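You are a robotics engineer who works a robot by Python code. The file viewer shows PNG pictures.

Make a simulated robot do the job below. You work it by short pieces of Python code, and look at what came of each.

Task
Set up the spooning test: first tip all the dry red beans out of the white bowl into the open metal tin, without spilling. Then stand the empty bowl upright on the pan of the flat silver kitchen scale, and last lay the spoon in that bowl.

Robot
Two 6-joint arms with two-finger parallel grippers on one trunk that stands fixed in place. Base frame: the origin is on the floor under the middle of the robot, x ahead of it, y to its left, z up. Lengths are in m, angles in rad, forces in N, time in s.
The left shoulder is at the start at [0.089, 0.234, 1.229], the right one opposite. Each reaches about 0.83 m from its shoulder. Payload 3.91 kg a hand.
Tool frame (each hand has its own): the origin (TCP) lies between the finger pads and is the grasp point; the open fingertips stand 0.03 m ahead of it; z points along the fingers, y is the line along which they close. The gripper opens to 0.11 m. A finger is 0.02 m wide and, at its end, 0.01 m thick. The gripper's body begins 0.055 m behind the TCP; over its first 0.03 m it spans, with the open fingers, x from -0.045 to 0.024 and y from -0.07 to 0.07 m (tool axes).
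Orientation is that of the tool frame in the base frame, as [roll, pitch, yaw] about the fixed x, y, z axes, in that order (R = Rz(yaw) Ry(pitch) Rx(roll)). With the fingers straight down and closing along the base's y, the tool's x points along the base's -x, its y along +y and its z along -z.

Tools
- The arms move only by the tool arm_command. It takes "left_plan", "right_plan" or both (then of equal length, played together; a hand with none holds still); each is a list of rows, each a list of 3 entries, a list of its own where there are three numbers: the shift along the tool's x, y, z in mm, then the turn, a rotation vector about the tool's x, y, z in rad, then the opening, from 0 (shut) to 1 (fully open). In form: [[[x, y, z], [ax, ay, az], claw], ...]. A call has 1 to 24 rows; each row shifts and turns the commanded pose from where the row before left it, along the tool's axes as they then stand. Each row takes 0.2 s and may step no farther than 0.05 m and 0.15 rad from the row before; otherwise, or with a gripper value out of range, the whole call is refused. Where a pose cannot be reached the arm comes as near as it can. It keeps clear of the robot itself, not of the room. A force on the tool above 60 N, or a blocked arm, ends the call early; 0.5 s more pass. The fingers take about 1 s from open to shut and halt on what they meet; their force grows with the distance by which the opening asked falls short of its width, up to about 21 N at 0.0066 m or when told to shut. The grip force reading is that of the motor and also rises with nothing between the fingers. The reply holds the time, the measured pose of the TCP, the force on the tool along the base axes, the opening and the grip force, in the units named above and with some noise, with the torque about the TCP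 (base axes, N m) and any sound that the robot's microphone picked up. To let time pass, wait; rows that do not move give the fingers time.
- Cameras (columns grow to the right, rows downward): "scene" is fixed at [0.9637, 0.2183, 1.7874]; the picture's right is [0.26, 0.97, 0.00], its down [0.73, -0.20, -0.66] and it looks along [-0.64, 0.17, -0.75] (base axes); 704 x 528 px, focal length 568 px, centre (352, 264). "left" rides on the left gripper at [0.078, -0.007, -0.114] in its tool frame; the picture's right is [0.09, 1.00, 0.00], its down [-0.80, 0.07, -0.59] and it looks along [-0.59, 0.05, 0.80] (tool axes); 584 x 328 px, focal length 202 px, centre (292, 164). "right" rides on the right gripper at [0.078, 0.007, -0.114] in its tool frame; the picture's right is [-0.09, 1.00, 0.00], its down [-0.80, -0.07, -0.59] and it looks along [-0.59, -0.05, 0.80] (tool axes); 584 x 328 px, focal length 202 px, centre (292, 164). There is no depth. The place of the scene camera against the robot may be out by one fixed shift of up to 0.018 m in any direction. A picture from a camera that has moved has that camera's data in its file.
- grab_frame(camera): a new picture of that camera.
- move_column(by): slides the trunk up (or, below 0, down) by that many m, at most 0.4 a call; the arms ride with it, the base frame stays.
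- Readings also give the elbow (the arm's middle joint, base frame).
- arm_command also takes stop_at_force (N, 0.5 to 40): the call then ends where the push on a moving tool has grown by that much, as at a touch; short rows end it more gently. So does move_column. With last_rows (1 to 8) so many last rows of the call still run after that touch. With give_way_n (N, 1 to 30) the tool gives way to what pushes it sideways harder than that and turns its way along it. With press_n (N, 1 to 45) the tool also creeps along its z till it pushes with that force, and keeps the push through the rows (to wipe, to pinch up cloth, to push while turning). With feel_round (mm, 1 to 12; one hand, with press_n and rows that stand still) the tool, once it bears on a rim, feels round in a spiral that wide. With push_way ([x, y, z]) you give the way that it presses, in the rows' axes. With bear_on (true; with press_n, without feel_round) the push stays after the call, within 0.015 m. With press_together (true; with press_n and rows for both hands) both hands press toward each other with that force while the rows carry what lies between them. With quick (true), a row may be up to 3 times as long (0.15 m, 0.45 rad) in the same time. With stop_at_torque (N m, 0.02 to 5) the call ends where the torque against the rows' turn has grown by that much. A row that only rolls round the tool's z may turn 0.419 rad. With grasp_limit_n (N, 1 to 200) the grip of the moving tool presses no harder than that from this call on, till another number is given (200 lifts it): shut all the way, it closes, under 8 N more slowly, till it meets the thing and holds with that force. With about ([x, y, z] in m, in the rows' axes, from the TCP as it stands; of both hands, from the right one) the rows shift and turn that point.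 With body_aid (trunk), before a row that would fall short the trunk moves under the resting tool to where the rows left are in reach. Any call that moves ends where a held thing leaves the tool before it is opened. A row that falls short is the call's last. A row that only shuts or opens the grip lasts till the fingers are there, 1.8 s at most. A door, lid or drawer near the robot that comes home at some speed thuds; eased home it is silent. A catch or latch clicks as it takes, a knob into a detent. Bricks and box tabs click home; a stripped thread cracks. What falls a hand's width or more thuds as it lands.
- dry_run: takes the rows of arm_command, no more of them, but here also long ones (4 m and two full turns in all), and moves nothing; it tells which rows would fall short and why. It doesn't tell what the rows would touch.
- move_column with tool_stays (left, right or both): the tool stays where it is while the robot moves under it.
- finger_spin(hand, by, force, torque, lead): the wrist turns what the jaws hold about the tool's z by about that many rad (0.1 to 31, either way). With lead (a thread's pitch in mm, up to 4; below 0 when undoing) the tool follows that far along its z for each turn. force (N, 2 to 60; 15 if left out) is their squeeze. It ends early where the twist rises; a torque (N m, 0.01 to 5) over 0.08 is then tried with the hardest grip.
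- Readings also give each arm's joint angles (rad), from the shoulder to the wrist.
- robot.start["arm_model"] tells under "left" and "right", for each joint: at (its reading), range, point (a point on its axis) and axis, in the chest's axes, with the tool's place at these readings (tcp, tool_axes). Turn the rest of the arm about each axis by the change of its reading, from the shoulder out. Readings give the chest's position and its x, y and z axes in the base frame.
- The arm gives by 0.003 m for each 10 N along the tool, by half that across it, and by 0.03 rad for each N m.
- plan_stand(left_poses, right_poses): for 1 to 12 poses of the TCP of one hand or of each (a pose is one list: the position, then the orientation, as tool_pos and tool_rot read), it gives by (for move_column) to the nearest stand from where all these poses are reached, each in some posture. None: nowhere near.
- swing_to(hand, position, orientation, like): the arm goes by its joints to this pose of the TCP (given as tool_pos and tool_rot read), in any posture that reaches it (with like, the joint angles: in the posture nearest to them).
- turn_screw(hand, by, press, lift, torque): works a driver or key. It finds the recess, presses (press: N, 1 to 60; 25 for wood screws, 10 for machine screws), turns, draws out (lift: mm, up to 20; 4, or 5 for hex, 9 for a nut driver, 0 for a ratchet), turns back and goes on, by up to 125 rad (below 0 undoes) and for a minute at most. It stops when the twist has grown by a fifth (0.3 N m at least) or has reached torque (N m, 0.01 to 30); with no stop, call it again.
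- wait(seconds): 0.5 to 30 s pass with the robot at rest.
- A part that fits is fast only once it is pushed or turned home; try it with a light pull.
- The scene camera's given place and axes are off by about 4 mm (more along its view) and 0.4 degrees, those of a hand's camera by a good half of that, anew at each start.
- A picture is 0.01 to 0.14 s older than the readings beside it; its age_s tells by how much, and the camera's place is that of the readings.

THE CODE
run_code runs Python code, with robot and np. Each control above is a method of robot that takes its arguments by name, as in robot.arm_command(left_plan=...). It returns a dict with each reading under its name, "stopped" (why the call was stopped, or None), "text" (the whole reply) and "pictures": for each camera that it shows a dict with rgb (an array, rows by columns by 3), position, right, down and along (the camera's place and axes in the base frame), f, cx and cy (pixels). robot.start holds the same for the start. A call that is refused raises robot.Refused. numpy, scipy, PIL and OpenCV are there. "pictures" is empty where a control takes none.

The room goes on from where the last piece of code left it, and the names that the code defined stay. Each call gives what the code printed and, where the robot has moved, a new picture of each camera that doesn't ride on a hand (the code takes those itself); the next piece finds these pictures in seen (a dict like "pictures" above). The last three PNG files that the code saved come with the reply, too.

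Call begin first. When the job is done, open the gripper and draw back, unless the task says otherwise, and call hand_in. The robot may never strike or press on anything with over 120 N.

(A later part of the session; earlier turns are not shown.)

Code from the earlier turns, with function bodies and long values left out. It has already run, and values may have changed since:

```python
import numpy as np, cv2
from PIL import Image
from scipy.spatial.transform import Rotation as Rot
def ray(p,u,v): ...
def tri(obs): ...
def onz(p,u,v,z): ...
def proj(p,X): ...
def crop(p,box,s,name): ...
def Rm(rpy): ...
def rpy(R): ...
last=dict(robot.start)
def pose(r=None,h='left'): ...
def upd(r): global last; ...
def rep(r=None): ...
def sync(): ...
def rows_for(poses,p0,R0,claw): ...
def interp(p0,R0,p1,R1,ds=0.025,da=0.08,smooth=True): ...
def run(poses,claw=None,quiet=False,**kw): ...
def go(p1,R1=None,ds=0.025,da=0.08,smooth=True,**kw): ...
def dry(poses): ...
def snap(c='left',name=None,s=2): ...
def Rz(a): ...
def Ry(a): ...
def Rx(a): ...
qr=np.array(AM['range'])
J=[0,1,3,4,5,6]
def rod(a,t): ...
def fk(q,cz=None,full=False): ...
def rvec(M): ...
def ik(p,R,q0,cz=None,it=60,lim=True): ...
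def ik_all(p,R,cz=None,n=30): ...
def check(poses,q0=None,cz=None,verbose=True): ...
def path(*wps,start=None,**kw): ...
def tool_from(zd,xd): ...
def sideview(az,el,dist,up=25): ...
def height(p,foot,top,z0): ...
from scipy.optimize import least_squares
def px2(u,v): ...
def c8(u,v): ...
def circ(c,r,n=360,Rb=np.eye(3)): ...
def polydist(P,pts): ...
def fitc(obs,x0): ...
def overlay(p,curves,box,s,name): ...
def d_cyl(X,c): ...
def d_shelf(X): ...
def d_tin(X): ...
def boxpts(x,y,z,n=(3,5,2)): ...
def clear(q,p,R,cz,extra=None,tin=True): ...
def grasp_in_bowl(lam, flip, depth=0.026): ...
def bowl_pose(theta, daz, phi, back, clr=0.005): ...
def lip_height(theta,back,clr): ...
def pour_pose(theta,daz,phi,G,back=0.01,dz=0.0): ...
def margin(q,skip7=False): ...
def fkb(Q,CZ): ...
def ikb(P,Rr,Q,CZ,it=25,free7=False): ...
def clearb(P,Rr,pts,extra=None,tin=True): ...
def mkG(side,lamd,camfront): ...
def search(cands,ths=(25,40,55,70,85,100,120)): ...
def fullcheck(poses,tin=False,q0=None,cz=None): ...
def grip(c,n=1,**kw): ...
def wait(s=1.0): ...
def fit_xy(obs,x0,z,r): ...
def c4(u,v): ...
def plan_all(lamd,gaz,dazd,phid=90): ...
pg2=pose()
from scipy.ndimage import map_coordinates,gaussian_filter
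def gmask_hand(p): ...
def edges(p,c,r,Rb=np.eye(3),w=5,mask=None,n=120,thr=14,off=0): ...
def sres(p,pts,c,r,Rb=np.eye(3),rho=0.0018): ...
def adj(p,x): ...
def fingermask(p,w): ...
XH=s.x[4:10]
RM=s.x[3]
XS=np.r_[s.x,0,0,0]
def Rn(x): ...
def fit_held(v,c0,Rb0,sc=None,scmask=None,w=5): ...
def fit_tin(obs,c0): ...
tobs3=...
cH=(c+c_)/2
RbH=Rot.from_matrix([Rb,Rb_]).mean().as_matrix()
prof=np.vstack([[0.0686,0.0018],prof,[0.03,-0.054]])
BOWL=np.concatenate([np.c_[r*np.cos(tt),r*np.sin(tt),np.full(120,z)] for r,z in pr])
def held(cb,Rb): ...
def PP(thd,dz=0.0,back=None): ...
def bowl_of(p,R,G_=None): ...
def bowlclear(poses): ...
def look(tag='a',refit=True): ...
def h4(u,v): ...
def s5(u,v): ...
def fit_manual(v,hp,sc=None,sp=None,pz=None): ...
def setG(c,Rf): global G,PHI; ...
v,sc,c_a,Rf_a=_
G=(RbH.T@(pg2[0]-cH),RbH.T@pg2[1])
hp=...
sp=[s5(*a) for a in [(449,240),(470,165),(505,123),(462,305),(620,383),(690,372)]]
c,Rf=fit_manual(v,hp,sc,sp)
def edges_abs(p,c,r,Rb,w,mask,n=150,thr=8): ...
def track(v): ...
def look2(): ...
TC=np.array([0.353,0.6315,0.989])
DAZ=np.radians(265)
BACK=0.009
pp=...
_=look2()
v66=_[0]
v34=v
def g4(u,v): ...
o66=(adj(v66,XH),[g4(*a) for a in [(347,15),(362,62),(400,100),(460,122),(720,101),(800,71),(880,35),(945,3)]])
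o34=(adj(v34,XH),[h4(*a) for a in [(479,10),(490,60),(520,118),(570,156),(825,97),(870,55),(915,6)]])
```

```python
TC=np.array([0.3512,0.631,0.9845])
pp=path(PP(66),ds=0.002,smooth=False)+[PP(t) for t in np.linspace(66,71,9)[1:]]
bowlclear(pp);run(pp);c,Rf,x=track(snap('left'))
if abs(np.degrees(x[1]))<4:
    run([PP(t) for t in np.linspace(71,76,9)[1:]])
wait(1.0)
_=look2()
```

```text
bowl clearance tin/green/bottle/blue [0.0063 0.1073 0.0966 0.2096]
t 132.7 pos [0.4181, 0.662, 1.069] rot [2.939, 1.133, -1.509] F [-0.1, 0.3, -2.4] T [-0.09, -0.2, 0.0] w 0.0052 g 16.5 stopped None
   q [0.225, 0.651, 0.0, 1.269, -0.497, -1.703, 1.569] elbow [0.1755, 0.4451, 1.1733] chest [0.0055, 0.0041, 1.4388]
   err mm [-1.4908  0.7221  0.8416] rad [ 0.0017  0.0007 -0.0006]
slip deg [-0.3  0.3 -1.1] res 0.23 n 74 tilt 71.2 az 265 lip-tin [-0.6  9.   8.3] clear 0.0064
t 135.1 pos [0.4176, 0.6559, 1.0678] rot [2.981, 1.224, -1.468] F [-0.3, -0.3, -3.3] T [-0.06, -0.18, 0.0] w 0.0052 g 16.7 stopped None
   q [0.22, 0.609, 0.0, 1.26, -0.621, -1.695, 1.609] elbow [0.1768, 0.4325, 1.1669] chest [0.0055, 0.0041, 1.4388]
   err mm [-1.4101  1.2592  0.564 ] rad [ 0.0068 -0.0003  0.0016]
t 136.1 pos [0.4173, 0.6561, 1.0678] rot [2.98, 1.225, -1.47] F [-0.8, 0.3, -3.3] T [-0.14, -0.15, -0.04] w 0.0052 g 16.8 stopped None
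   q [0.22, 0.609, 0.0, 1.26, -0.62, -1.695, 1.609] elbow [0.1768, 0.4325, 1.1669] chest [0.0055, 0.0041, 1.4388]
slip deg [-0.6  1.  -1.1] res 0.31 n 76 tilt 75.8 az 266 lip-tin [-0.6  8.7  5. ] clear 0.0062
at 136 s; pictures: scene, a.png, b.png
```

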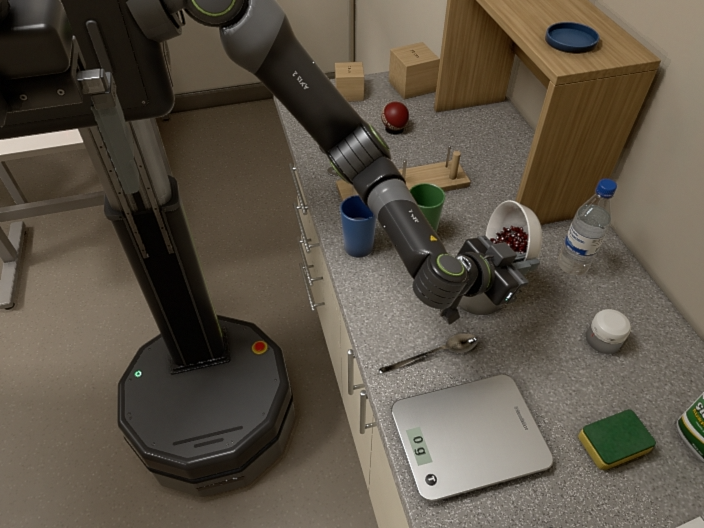

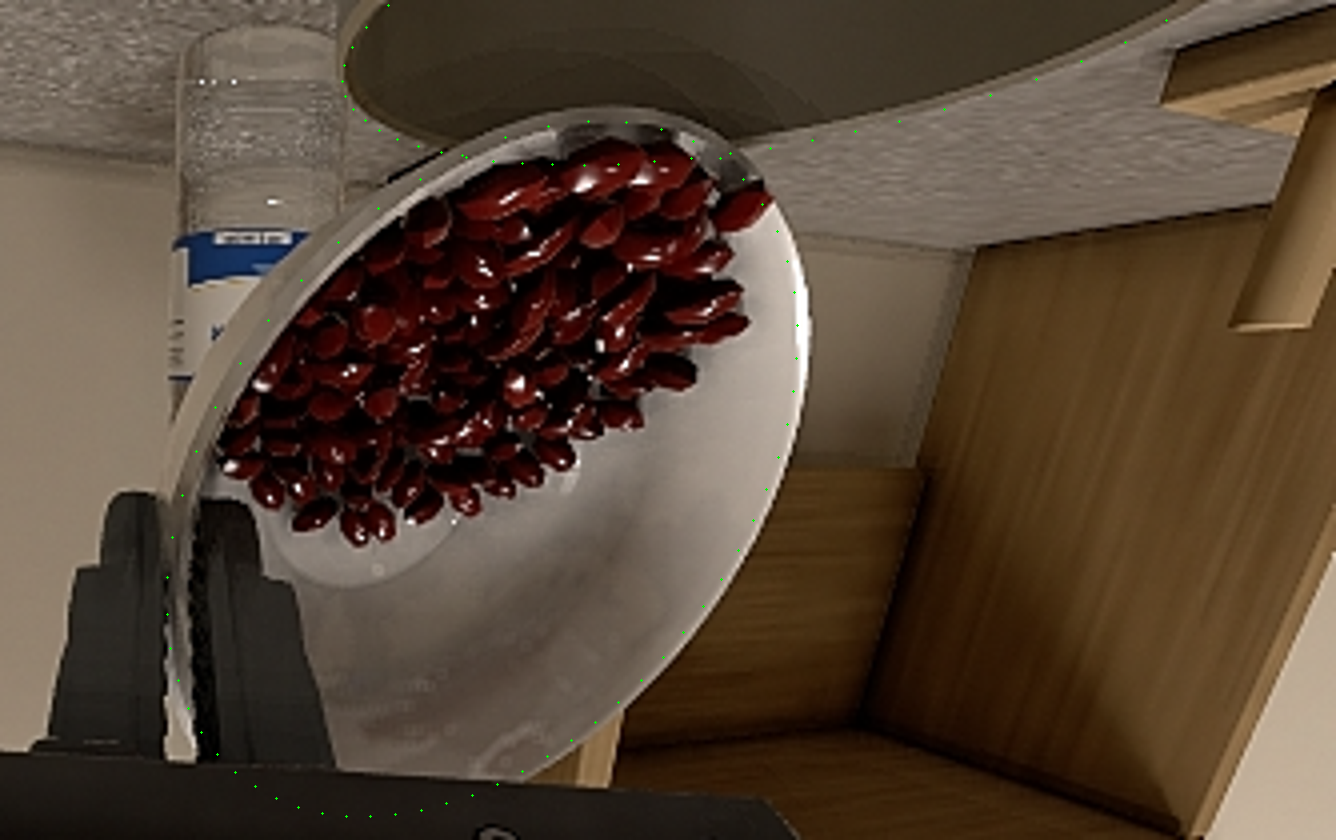

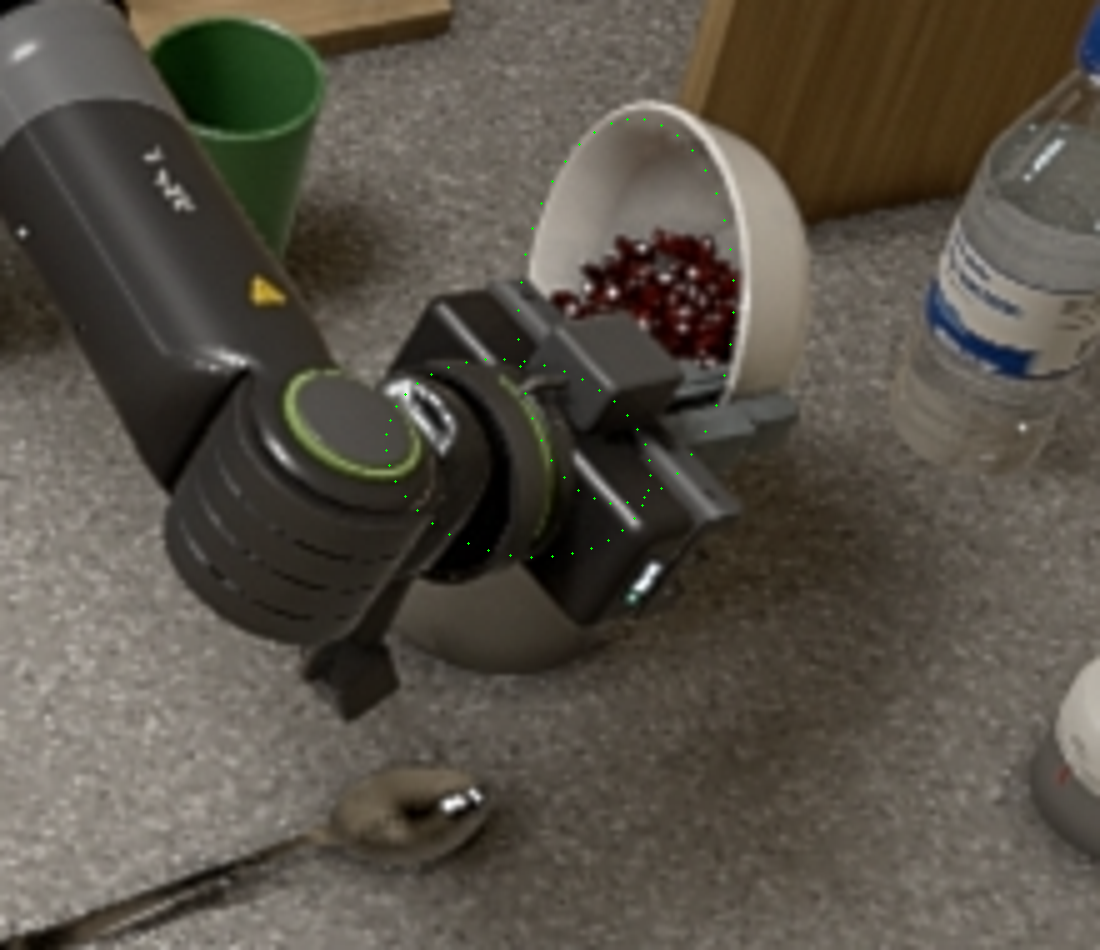

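```python
def bean_pos(v,c,Rf,pts,off=0.007):
    pa=adj(v,XH);out=[]
    for uv in pts:
        o,d=ray(pa,*uv);ts=np.arange(0.08,0.3,0.0005);X=(o+ts[:,None]*d-c)@Rf
        r=np.hypot(X[:,0],X[:,1]);rw=np.interp(X[:,2],prof[:0:-1,1],prof[:0:-1,0])-off
        ins=(X[:,2]<0.004)&(r<rw)&(X[:,2]>-0.046)
        if not ins.any():
            i=np.argmin(np.abs(r-rw)+np.maximum(0,X[:,2]-0.003)*5)
        else:i=np.where(ins)[0][-1]
        W=o+ts[i]*d;print(np.round(uv),'depth %.1f az %.0f'%(-X[i,2]*1000,np.degrees(np.arctan2(X[i,1],X[i,0]))),'rel tin',((W-TC)*1000).round(1))
v,sc,c,Rf,x=_
bean_pos(v,c,Rf,[g4(*a) for a in [(745,207),(665,165),(605,168),(505,195),(428,222),(385,255),(340,285),(715,297),(725,328),(705,260)]])
p=adj(v,XH)
rim=circ(c,RM,72,Rf);rel=(rim-TC)*1000
for r_,uv in zip(rel,proj(p,rim)):
    if r_[2]<30:print(r_.round(1),((uv-[250,0])*4).round())
crop(v,(290,10,470,140),7,'a.png')
```

```text
[436.  51.] depth -2.9 az -121 rel tin [-24.6   9.8  13.9]
[416.  41.] depth -2.9 az -102 rel tin [-4.6  7.4 10.3]
[401.  42.] depth 3.0 az -97 rel tin [ 1.6 13.  10.1]
[376.  48.] depth 18.4 az -92 rel tin [ 7.7 28.7 11.1]
[357.  55.] depth 32.5 az -87 rel tin [13.2 43.4 13.2]
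[346.  63.] depth 40.2 az -82 rel tin [16.6 52.3 17.7]
[335.  71.] depth 42.2 az -70 rel tin [24.5 55.2 23.4]
[428.  74.] depth 8.4 az -140 rel tin [-39.4  25.4  24.9]
[431.  82.] depth 8.1 az -147 rel tin [-45.   26.7  30. ]
[426.  65.] depth 7.5 az -131 rel tin [-32.1  22.5  19.4]
[-53.4  18.9  29.6] [795. 323.]
[-49.5  17.5  25.3] [793. 296.]
[-45.2  16.2  21.3] [788. 270.]
[-40.6  14.9  17.7] [781. 245.]
[-35.7  13.7  14.5] [771. 221.]
[-30.5  12.7  11.7] [758. 198.]
[-25.   11.7   9.4] [742. 178.]
[-19.4  10.8   7.6] [723. 160.]
[-13.6  10.    6.2] [701. 145.]
[-7.7  9.4  5.4] [676. 133.]
[-1.8  8.8  5.1] [649. 124.]
[4.2 8.4 5.2] [619. 120.]
[10.1  8.2  5.9] [587. 119.]
[16.  8.  7.] [553. 123.]
[21.8  8.   8.7] [518. 131.]
[27.4  8.1 10.8] [482. 144.]
[32.7  8.4 13.4] [447. 161.]
[37.9  8.8 16.5] [411. 182.]
[42.7  9.3 20. ] [376. 206.]
[47.3 10.  23.8] [343. 234.]
[51.5 10.7 28. ] [312. 265.]
at 136 s; pictures: a.png
```

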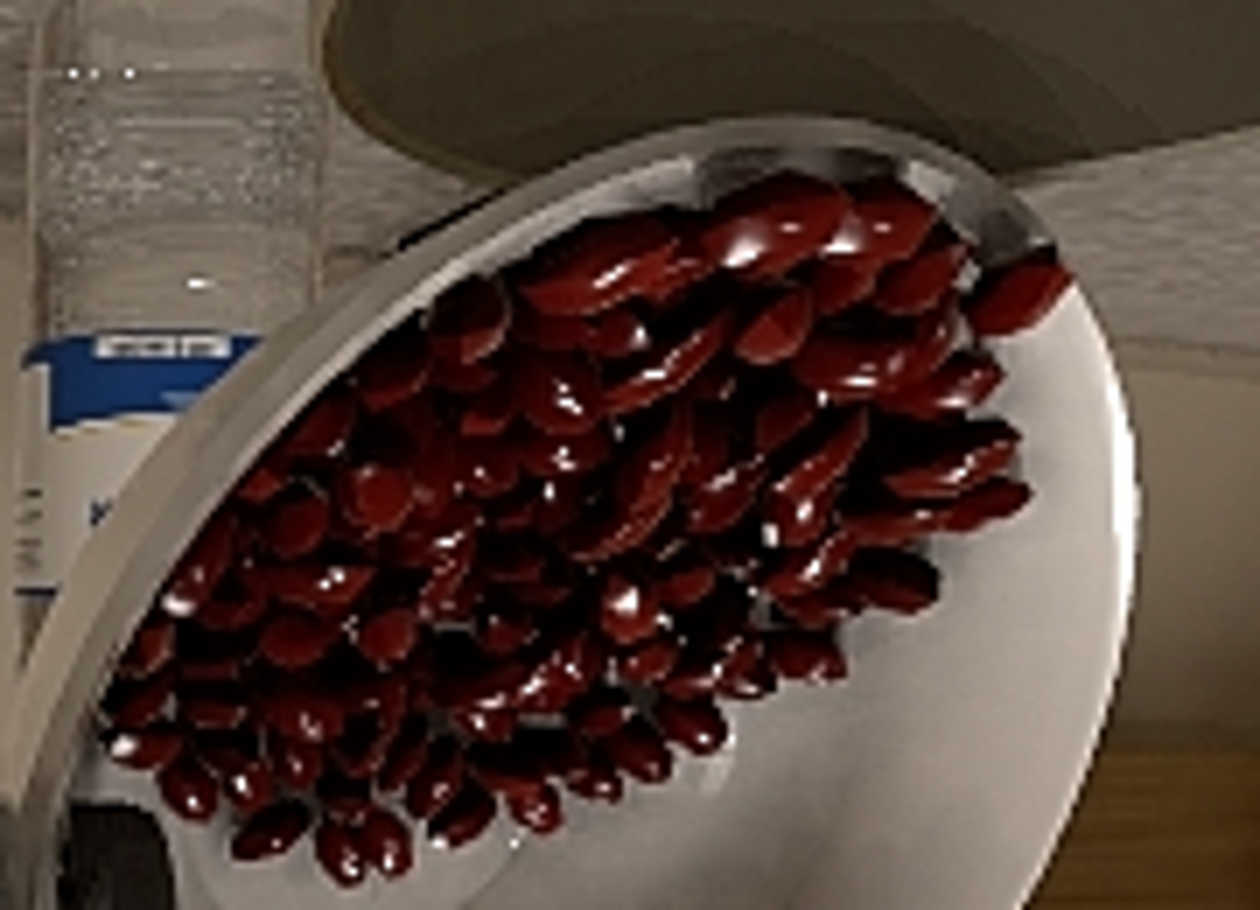

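```python
scs=[snap('scene') for i in range(4)]
av=dict(scs[0]);av['rgb']=np.mean([s_['rgb'].astype(float) for s_ in scs],0).astype(np.uint8)
im=Image.fromarray(av['rgb']).crop((478,194,548,270)).resize((70*14,76*14),Image.LANCZOS);im.save('a.png')
# local scene calibration from the held bowl's rim
def s5b(u,v):return (380+(u+0.5)/5-0.5,180+(v+0.5)/5-0.5)
sp=np.array([s5b(*a) for a in [(650,100),(590,130),(545,205),(529,270),(705,128),(742,215),(748,300),(738,380)]])
s=least_squares(lambda x:np.r_[sres(adj(sc,np.r_[x,0,0,0]),sp,c,RM,Rf),(x-XS[:3])/0.01],XS[:3],x_scale=0.001);XS2=np.r_[s.x,0,0,0];print(XS2,s.fun.round(1))
ps=adj(sc,XS2);ph=adj(v,XH)
for hu,su in [((745,207),(565,303)),((715,297),(597,275)),((725,328),(597,272)),((675,373),(625,245)),((675,373),(665,240)),((615,413),(668,240))]:
    X,e=tri([(ph,*g4(*hu)),(ps,*s5b(*su))]);B=(X-c)@Rf;print(hu,su,((X-TC)*1000).round(1),'err',round(e[0]*1000,1),'r %.1f depth %.1f'%(np.hypot(*B[:2])*1000,-B[2]*1000))
```

```text
[-0.0118 -0.0027 -0.002   0.      0.      0.    ] [ 0.4 -0.4 -0.5 -0.3  0.4 -0.5 -0.7  0.  -0.5  0.4 -0.2]
(745, 207) (565, 303) [-59.7  40.9   4.8] err 0.1 r 87.2 depth 26.9
(715, 297) (597, 275) [-59.3  47.6  21. ] err 3.2 r 75.9 depth 29.5
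(725, 328) (597, 272) [-56.3  43.   27.7] err 4.8 r 70.0 depth 23.6
(675, 373) (625, 245) [-59.   55.   36.4] err 4.1 r 67.6 depth 32.8
(675, 373) (665, 240) [-63.5  67.7  35.1] err 10.3 r 71.9 depth 45.2
(615, 413) (668, 240) [-51.4  65.4  45.1] err 6.0 r 57.3 depth 41.3
at 136 s; pictures: a.png
```

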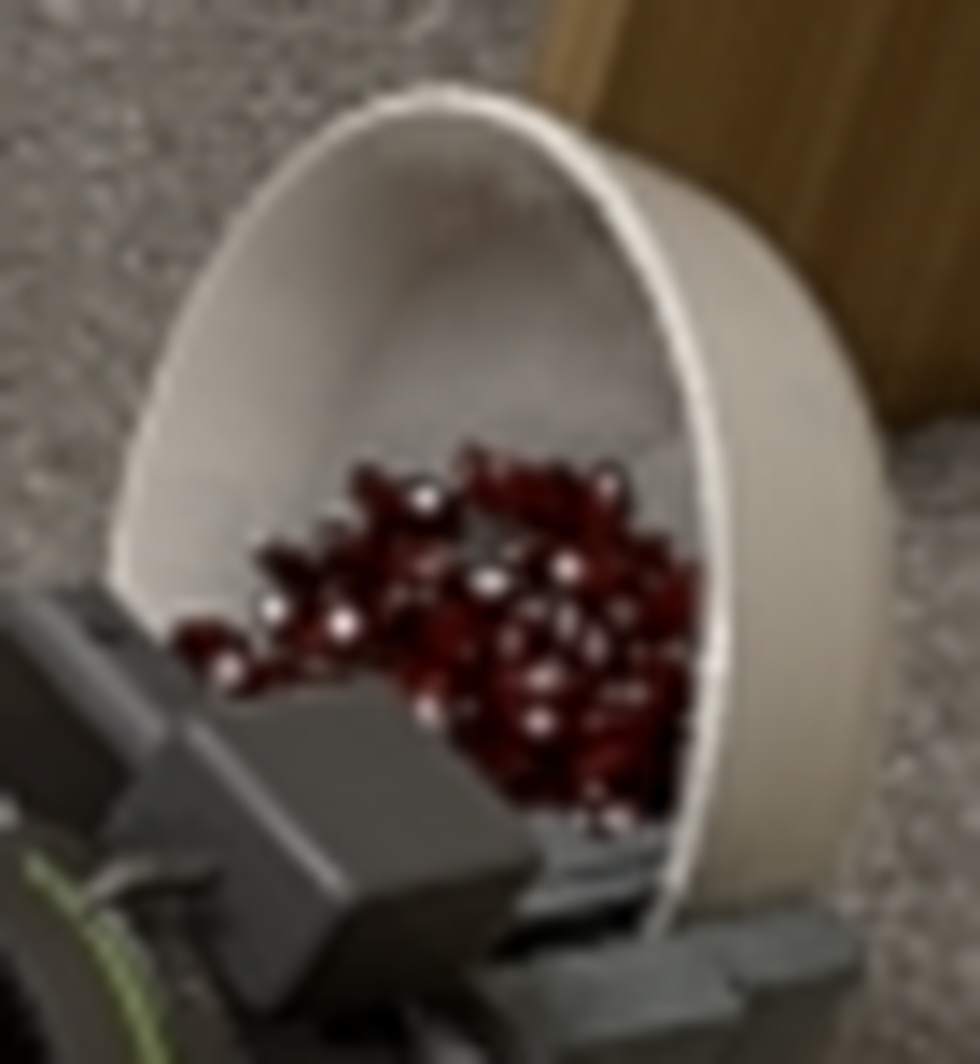

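```python
def PQ(thd,phid,dz=0.0,back=None,daz=None,lat=0.0):
    p,R=pour_pose(np.radians(thd),DAZ if daz is None else np.radians(daz),np.radians(phid),G,back=BACK if back is None else back,dz=dz)[:2]
    return p+np.array([-np.sin(DAZ),np.cos(DAZ),0])*lat,R
pa_=[PQ(t,-98) for t in np.linspace(76,58,11)[1:]]
pb_=[PQ(58,f) for f in np.linspace(-98,-123,13)[1:]]
pc_=[PQ(58,f) for f in np.linspace(-123,-73,21)[1:]]
w,m,qs=fullcheck(pa_+pb_+pc_,tin=True);bowlclear(pa_+pb_+pc_);print(np.array(qs)[[9,21,41]].round(2))
def hcrop(v):
    im=Image.fromarray(v['rgb']).crop((285,10,470,170));return np.array(im.resize((185*4,160*4),Image.BICUBIC))
if w<1e-3 and m>0.05:
    run(pa_);i1=hcrop(snap('left'))
    run(pb_);wait(0.6);vv=snap('left');track(vv);i2=hcrop(vv)
    Image.fromarray(np.hstack([i1,i2])).save('a.png')
    crop(snap('scene'),(400,180,600,370),5,'b.png')
```

```text
check: err 0.0000 margin 0.32 elbow z min 1.169 jump 0.05 end q [ 0.27  0.64  0.    1.14 -0.45 -1.64  1.12]
   clearance 0.045 tin at 41 / 42
   bowl clearance tin/green/bottle/blue [0.0063 0.1057 0.0865 0.208 ]
[[ 0.28  0.75  0.    1.19 -0.2  -1.69  1.47]
 [ 0.21  0.88  0.    1.3   0.08 -1.68  1.88]
 [ 0.27  0.64  0.    1.14 -0.45 -1.64  1.12]]
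t 138.3 pos [0.42, 0.6788, 1.0684] rot [2.877, 0.911, -1.552] F [1.0, 1.1, -2.9] T [-0.05, -0.19, -0.01] w 0.0052 g 16.5 stopped None
   q [0.262, 0.749, 0.0, 1.23, -0.202, -1.714, 1.484] elbow [0.1826, 0.4681, 1.1997] chest [0.0055, 0.0045, 1.4388]
   err mm [-1.0057  1.3496  0.2719] rad [0.0048 0.0053 0.0089]
t 141.1 pos [0.4088, 0.6929, 1.0903] rot [-2.896, 0.759, -0.938] F [1.3, -0.7, -2.9] T [-0.02, -0.18, 0.0] w 0.0052 g 16.8 stopped None
   q [0.188, 0.895, 0.0, 1.344, 0.091, -1.705, 1.904] elbow [0.1526, 0.5069, 1.2285] chest [0.0052, 0.0047, 1.4388]
   err mm [-2.5272  0.4473 -0.3955] rad [0.0019 0.0041 0.0071]
t 141.7 pos [0.4091, 0.693, 1.0904] rot [-2.898, 0.76, -0.942] F [-0.5, -0.9, -2.8] T [0.01, -0.13, -0.03] w 0.0052 g 16.6 stopped None
   q [0.188, 0.895, 0.0, 1.344, 0.089, -1.705, 1.904] elbow [0.1526, 0.5069, 1.2285] chest [0.0053, 0.0047, 1.4388]
slip deg [-0.1  1.  -0.6] res 0.22 n 76 tilt 57.3 az 265 lip-tin [-1.6  7.8 16.4] clear 0.0064
at 142 s; pictures: scene, a.png, b.png
```

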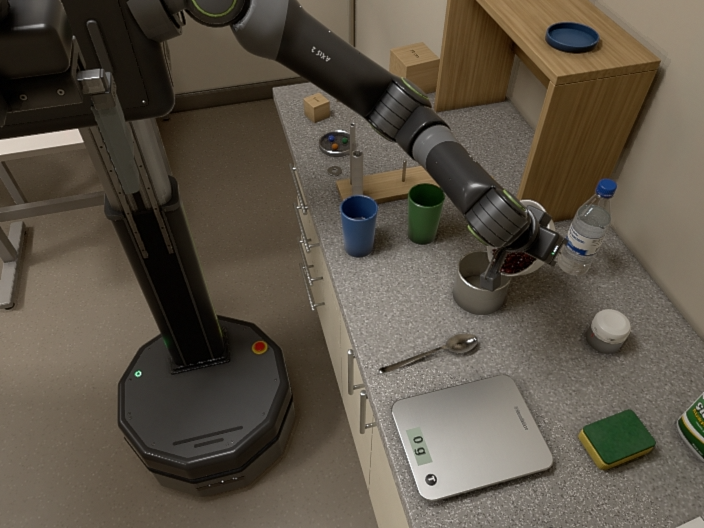

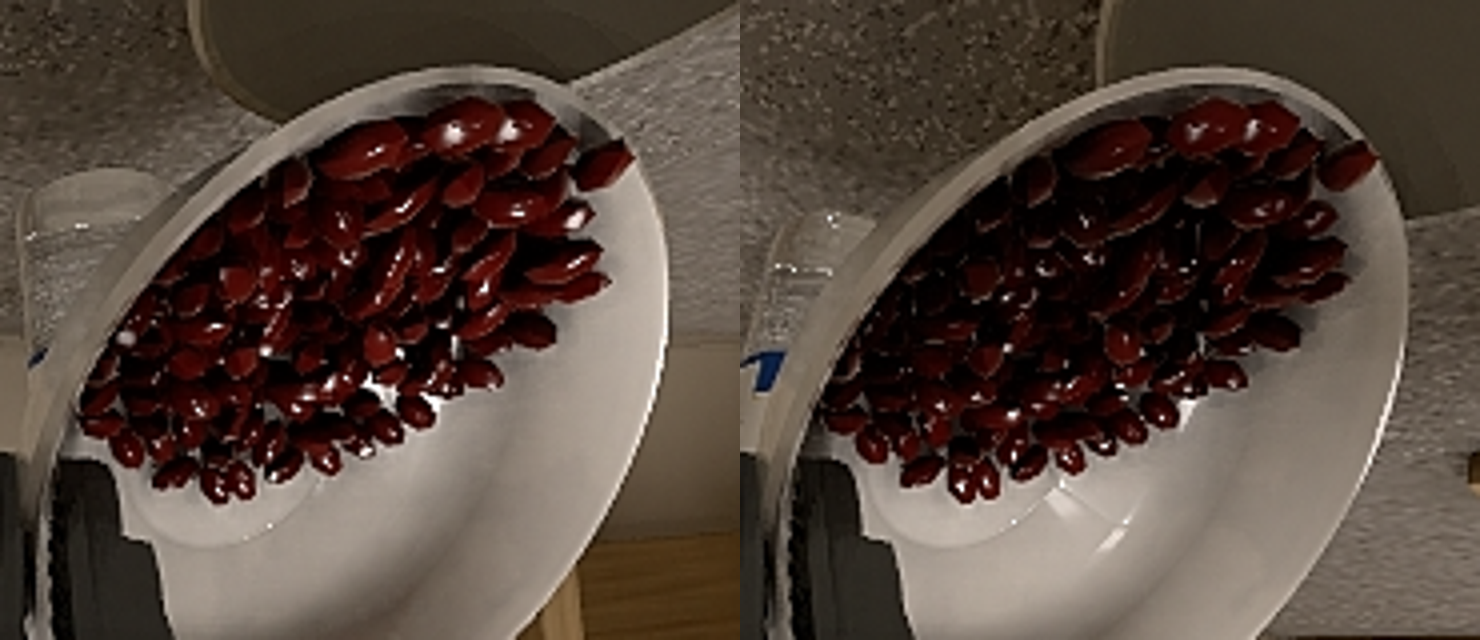

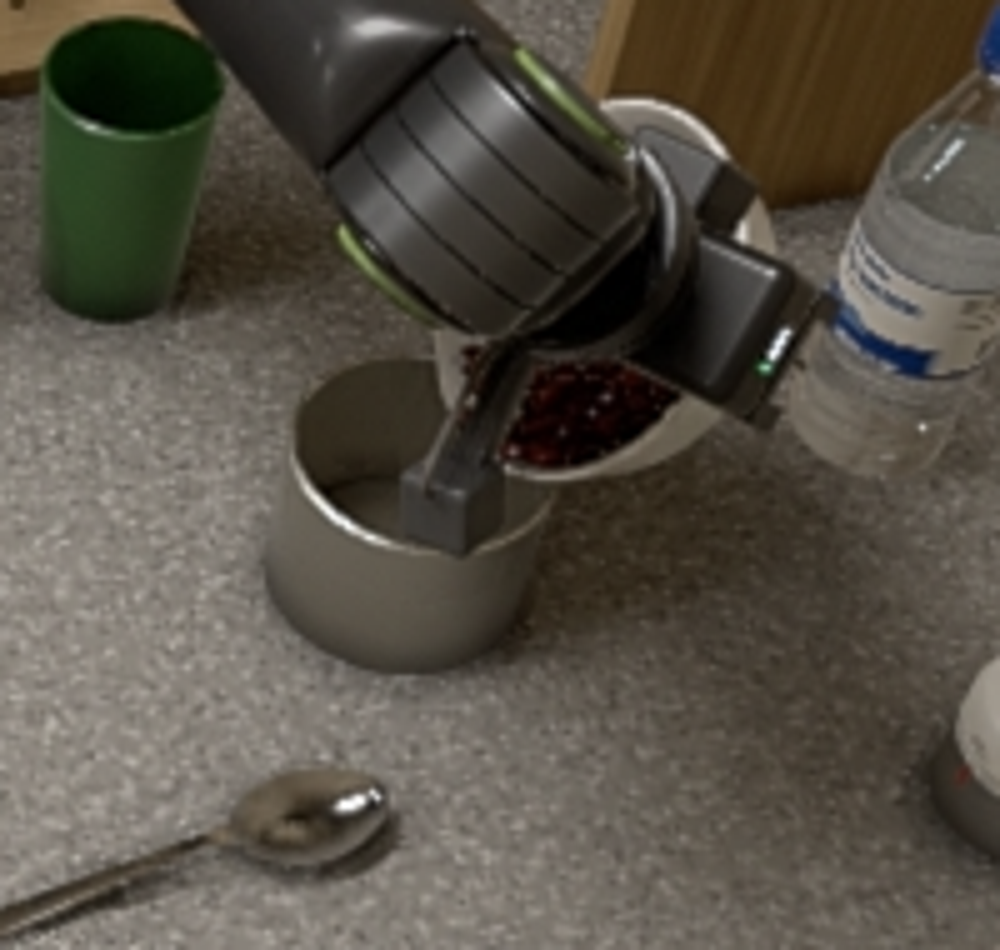

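```python
c,Rf,x=track(vv)
scs=[snap('scene') for i in range(4)]
av=dict(scs[0]);av['rgb']=np.mean([s_['rgb'].astype(float) for s_ in scs],0).astype(np.uint8)
ps=adj(av,XS2)
def wall(az,depth,off=0.007):
    r=np.interp(-depth,prof[:0:-1,1],prof[:0:-1,0])-off;return np.array([r*np.cos(np.radians(az)),r*np.sin(np.radians(az)),-depth])
box=(480,235,555,285);s=16
im=np.array(Image.fromarray(av['rgb']).crop(box).resize((75*s,50*s),Image.LANCZOS)).astype(float);im=(255*(im/255)**0.7).astype(np.uint8)
def draw(im,p,box,s,c,Rf):
    for az in range(-170,-20,10):
        for dp,col in [(0,(0,255,0)),(0.01,(255,255,0)),(0.02,(0,255,255)),(0.03,(255,0,255))]:
            u,v_=((proj(p,Rf@wall(az,dp)+c)-box[:2]+0.5)*s).astype(int);cv2.circle(im,(int(u),int(v_)),3,col,-1)
            if dp==0:cv2.putText(im,str(-az),(int(u)+3,int(v_)+14),0,0.5,(255,255,255),1)
    for u,v_ in ((proj(p,circ(c,RM,120,Rf))-box[:2]+0.5)*s).astype(int):cv2.circle(im,(int(u),int(v_)),1,(0,0,255),-1)
draw(im,ps,box,s,c,Rf);Image.fromarray(im).save('a.png')
box=(285,10,470,170);s=6
im=np.array(Image.fromarray(vv['rgb']).crop(box).resize((185*s,160*s),Image.LANCZOS)).astype(float);im=(255*(im/255)**0.7).astype(np.uint8)
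draw(im,adj(vv,XH),box,s,c,Rf);Image.fromarray(im).save('b.png')
```

```text
slip deg [-0.1  1.  -0.6] res 0.22 n 76 tilt 57.3 az 265 lip-tin [-1.6  7.8 16.4] clear 0.0064
at 142 s; pictures: a.png, b.png
```

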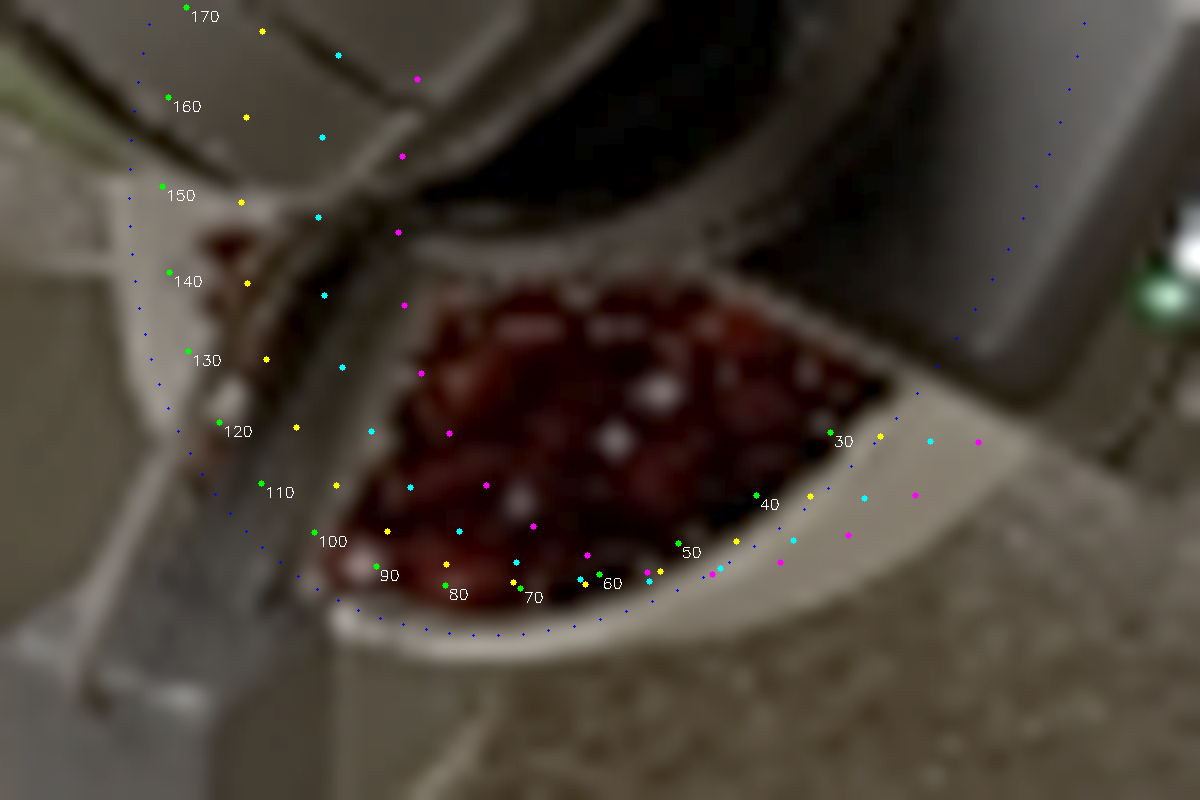

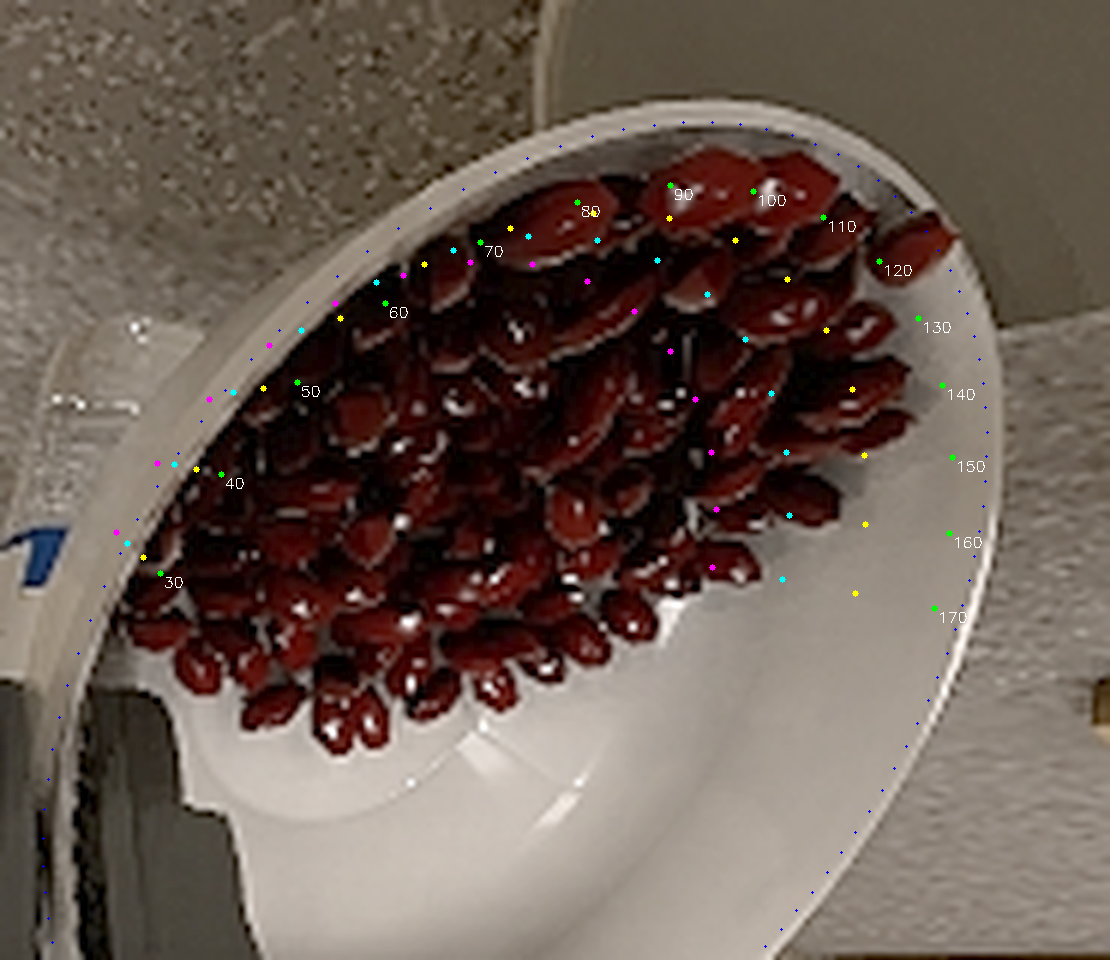

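```python
pb_=[PQ(t,f,0.002) for t,f in zip(np.linspace(58,50,6)[1:],np.linspace(-123,-125,6)[1:])]
seq=[[PQ(50,f,0.002) for f in np.linspace(a,b,6)[1:]] for a,b in [(-125,-133),(-133,-141),(-141,-149)]]
pc_=[PQ(50,f,0.002) for f in np.linspace(-149,-52,41)[1:]]
w,m,qs=fullcheck(pb_+sum(seq,[]),tin=True);bowlclear(pb_+sum(seq,[]))
fullcheck(pc_,q0=qs[-1],tin=True)
ims=[]
if w<1e-3 and m>0.05:
    run(pb_,quiet=True);ims.append(hcrop(snap('left')))
    for s_ in seq:
        run(s_,quiet=True);vv=snap('left');track(vv);ims.append(hcrop(vv))
    rep()
    Image.fromarray(np.vstack([np.hstack(ims[:2]),np.hstack(ims[2:])])).save('a.png')
    crop(snap('scene'),(400,180,600,370),5,'b.png')
```

```text
check: err 0.0000 margin 0.33 elbow z min 1.233 jump 0.06 end q [ 0.1   1.1   0.    1.31  0.55 -1.52  2.29]
   clearance 0.081 tin at 0 / 20
   bowl clearance tin/green/bottle/blue [0.0085 0.1134 0.0769 0.2146]
check: err 0.0000 margin 0.32 elbow z min 1.167 jump 0.05 end q [ 0.21  0.63  0.    1.2  -0.44 -1.62  0.75]
   clearance 0.019 tin at 39 / 40
slip deg [ 0.   1.2 -1.3] res 0.25 n 72 tilt 49.5 az 265 lip-tin [-1.   8.3 24.6] clear 0.0093
slip deg [ 0.   1.3 -0.5] res 0.21 n 72 tilt 49.7 az 264 lip-tin [-3.7  9.1 25.7] clear 0.0104
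slip deg [-0.1  0.5  1. ] res 0.18 n 77 tilt 49.8 az 265 lip-tin [-3.4  8.2 23.4] clear 0.0083
t 147.3 pos [0.3891, 0.7188, 1.1037] rot [-2.743, 0.387, -0.584] F [-0.3, 0.1, -2.7] T [0.04, -0.08, 0.02] w 0.0051 g 16.4 stopped None
   q [0.061, 1.117, 0.0, 1.365, 0.564, -1.527, 2.332] elbow [0.1143, 0.549, 1.2875] chest [0.006, 0.0052, 1.44]
at 148 s; pictures: scene, a.png, b.png
```

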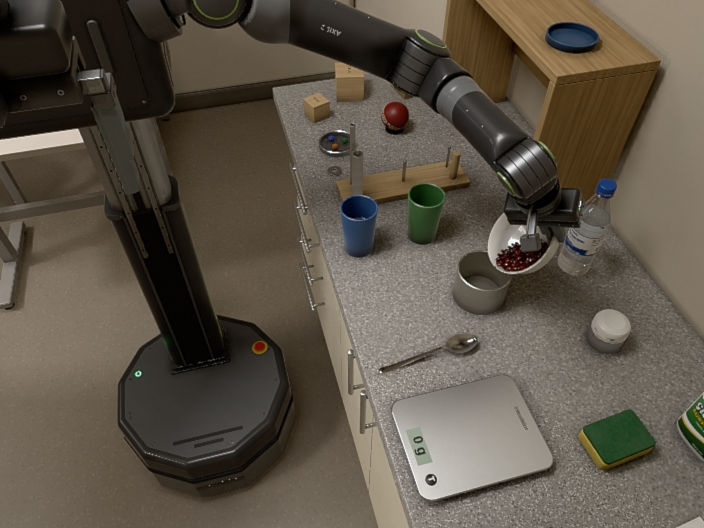

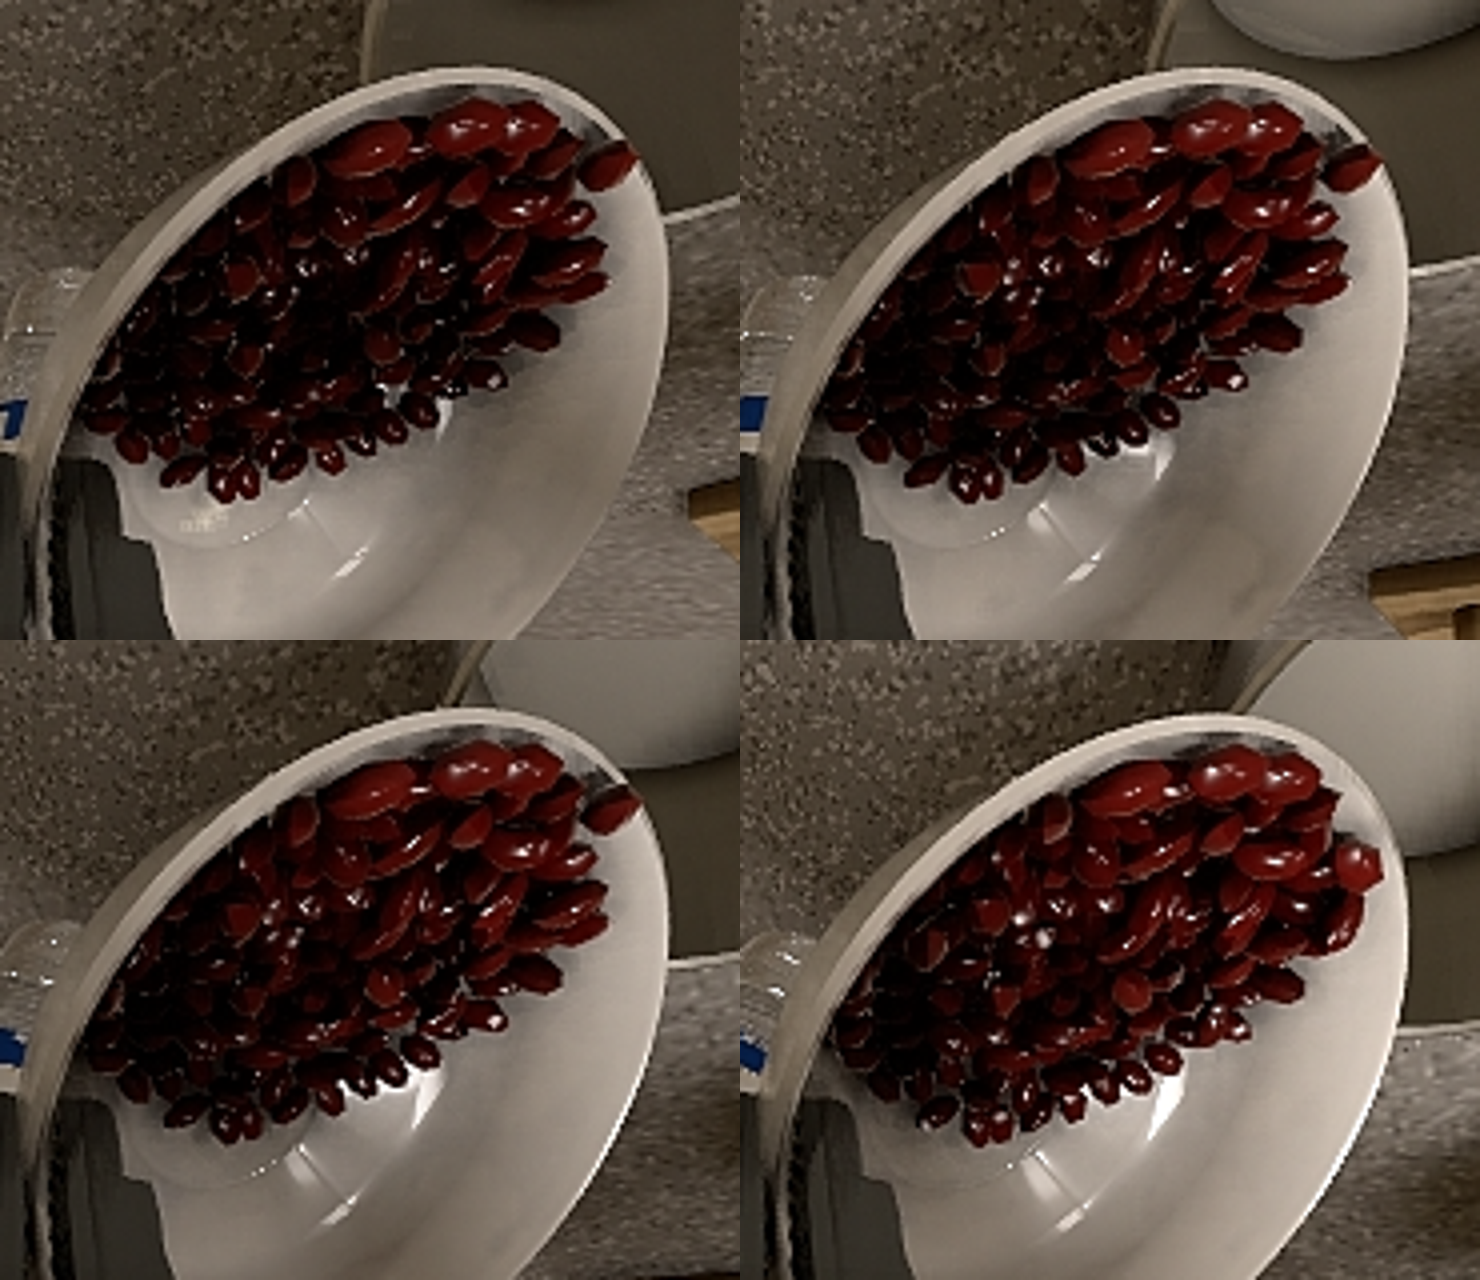

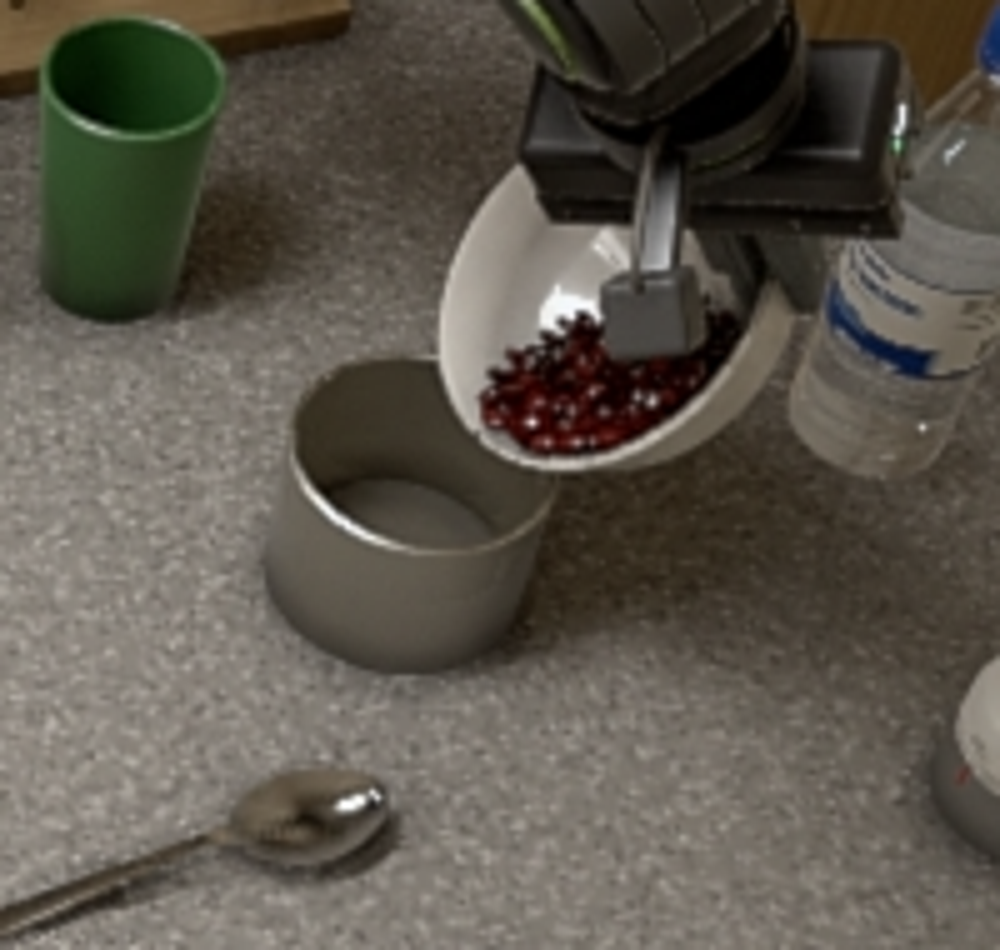

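```python
cz=last['chest position'][2]
cs=[(f,d) for f in (-135,-150,-165,-180,-195) for d in (220,235,250,265,280)];N=len(cs);CZ=np.full(N,cz)
Q=np.tile(np.array(last['left_joint angles']),(N,1));ok=np.ones(N,bool);MM=np.full((N,7),9.);CL=np.full(N,9.);CK=np.array(['']*N,dtype='U12');Q4=np.full(N,9.);bad=np.zeros(N)
for th in [50,35,20,10,20,35,50,65,80,95,110,125]:
    pp=[pour_pose(np.radians(th),np.radians(d),np.radians(f),G,back=BACK) for f,d in cs]
    P=np.array([a[0] for a in pp]);Rr=np.array([a[1] for a in pp]);E_=np.array([BOWL[::37]@a[3].T+a[2] for a in pp]);Q[:,3]=np.maximum(Q[:,3],0.4)
    Q,e,pts=ikb(P,Rr,Q,CZ,it=30);bad=np.where((e>1e-3)&(bad==0),th,bad);MM=np.minimum(MM,np.minimum(Q-qr[:,0],qr[:,1]-Q))
    c_,k=clearb(P,Rr,pts,E_,tin=True);CK=np.where(c_<CL,k,CK);CL=np.minimum(CL,c_)
for i in range(N):print(cs[i],'bad at',bad[i],MM[i,J].round(2),'cl %.3f'%CL[i],CK[i])
```

```text
(-135, 220) bad at 125.0 [0.74 0.85 0.27 1.12 0.44 0.  ] cl -0.037 blue
(-135, 235) bad at 10.0 [0.9  0.78 0.   1.23 0.47 0.21] cl -0.009 blue
(-135, 250) bad at 10.0 [1.06 0.75 0.4  1.3  0.34 0.34] cl 0.011 blue
(-135, 265) bad at 10.0 [1.23 0.75 0.15 1.36 0.31 0.4 ] cl 0.033 blue
(-135, 280) bad at 10.0 [1.36 0.78 0.09 1.46 0.16 0.36] cl 0.021 bottle
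(-150, 220) bad at 10.0 [0.66 0.92 0.   1.14 0.48 0.  ] cl -0.049 blue
(-150, 235) bad at 10.0 [0.81 0.82 0.44 1.27 0.34 0.  ] cl -0.017 blue
(-150, 250) bad at 10.0 [0.97 0.77 0.26 1.33 0.32 0.14] cl 0.005 blue
(-150, 265) bad at 10.0 [1.14 0.75 0.23 1.38 0.32 0.22] cl 0.023 blue
(-150, 280) bad at 10.0 [1.25 0.77 0.39 1.45 0.17 0.23] cl 0.006 bottle
(-165, 220) bad at 10.0 [0.59 0.99 0.47 1.11 0.36 0.  ] cl -0.041 blue
(-165, 235) bad at 10.0 [0.72 0.88 0.3  1.28 0.33 0.  ] cl -0.031 blue
(-165, 250) bad at 10.0 [0.88 0.8  0.26 1.35 0.33 0.  ] cl 0.003 blue
(-165, 265) bad at 10.0 [1.04 0.76 0.41 1.39 0.37 0.01] cl 0.012 bottle
(-165, 280) bad at 10.0 [1.11 0.76 0.   1.43 0.2  0.05] cl -0.019 bottle
(-180, 220) bad at 10.0 [0.52 1.06 0.31 1.02 0.33 0.  ] cl -0.039 blue
(-180, 235) bad at 10.0 [0.64 0.94 0.26 1.23 0.34 0.  ] cl -0.041 blue
(-180, 250) bad at 10.0 [0.78 0.84 0.4  1.33 0.38 0.  ] cl -0.012 blue
(-180, 265) bad at 10.0 [0.91 0.77 0.   1.37 0.48 0.  ] cl -0.008 bottle
(-180, 280) bad at 50.0 [0.94 0.76 0.27 1.4  0.26 0.  ] cl -0.013 bottle
(-195, 220) bad at 10.0 [0.47 1.1  0.22 0.88 0.34 0.  ] cl -0.022 peg
(-195, 235) bad at 10.0 [0.56 0.99 0.38 1.13 0.39 0.  ] cl -0.048 blue
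(-195, 250) bad at 10.0 [0.68 0.87 0.   1.27 0.54 0.  ] cl -0.037 blue
(-195, 265) bad at 50.0 [0.76 0.79 0.06 1.33 0.58 0.  ] cl -0.013 bottle
(-195, 280) bad at 50.0 [0.78 0.76 0.64 1.31 0.33 0.  ] cl -0.006 shelf
at 148 s; pictures: none, as the robot has not moved
```

```python
def PL_(th,f,dz=0.002):
    # near level: bring the bowl more over the tin so the arm keeps its reach
    k=np.clip((32-th)/32,0,1.0)
    return PQ(th,f,dz+0.006*min(1,k*3),back=BACK-0.05*k)
seq=[[PL_(t,f) for t,f in zip(np.linspace(a[0],b[0],9)[1:],np.linspace(a[1],b[1],9)[1:])] for a,b in [((50,-149),(36,-145)),((36,-145),(24,-135)),((24,-135),(12,-120)),((12,-120),(0,-105))]]
w,m,qs=fullcheck(sum(seq,[]),tin=True);bowlclear(sum(seq,[]));print(np.array(qs)[7::8].round(2))
ims=[]
if w<1e-3 and m>0.05:
    for s_ in seq:
        run(s_,quiet=True);vv=snap('left');track(vv);ims.append(hcrop(vv))
    rep()
    Image.fromarray(np.vstack([np.hstack(ims[:2]),np.hstack(ims[2:])])).save('a.png')
    crop(snap('scene'),(400,180,600,370),5,'b.png')
```

```text
check: err 0.0003 margin 0.09 elbow z min 1.285 jump 0.09 end q [ 0.81  0.92  0.    0.12  0.53 -1.61  0.84]
   clearance 0.047 tin at 31 / 32
   bowl clearance tin/green/bottle/blue [0.009  0.0994 0.0615 0.1794]
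[[ 0.26  1.09  0.    0.99  0.71 -1.51  1.97]
 [ 0.45  1.03  0.    0.7   0.7  -1.58  1.61]
 [ 0.64  0.97  0.    0.41  0.61 -1.62  1.22]
 [ 0.81  0.92  0.    0.12  0.53 -1.61  0.84]]
slip deg [ 0.1  1.8 -0.4] res 0.17 n 76 tilt 35.3 az 263 lip-tin [-5.5  8.7 33.8] clear 0.009
slip deg [-0.2  0.8  1.4] res 0.23 n 76 tilt 23.4 az 264 lip-tin [-6.3 -2.8 48.4] clear 0.0144
slip deg [-0.4  0.5  4.1] res 0.20 n 59 tilt 10.7 az 261 lip-tin [-10.  -18.1  61.9] clear 0.0179
slip deg [-0.5 -0.8 -0.2] res 0.30 n 52 tilt 1.0 az 293 lip-tin [ 29.2 -35.3  70.3] clear 0.0177
t 157.5 pos [0.4184, 0.6727, 1.0548] rot [2.8, -0.101, -1.47] F [0.0, 0.8, -2.0] T [0.08, -0.21, -0.02] w 0.0049 g 15.8 stopped None
   q [0.607, 0.941, 0.0, 0.48, 0.677, -1.756, 0.974] elbow [0.2587, 0.5003, 1.2936] chest [0.0074, 0.0049, 1.44]
at 158 s; pictures: scene, a.png, b.png
```

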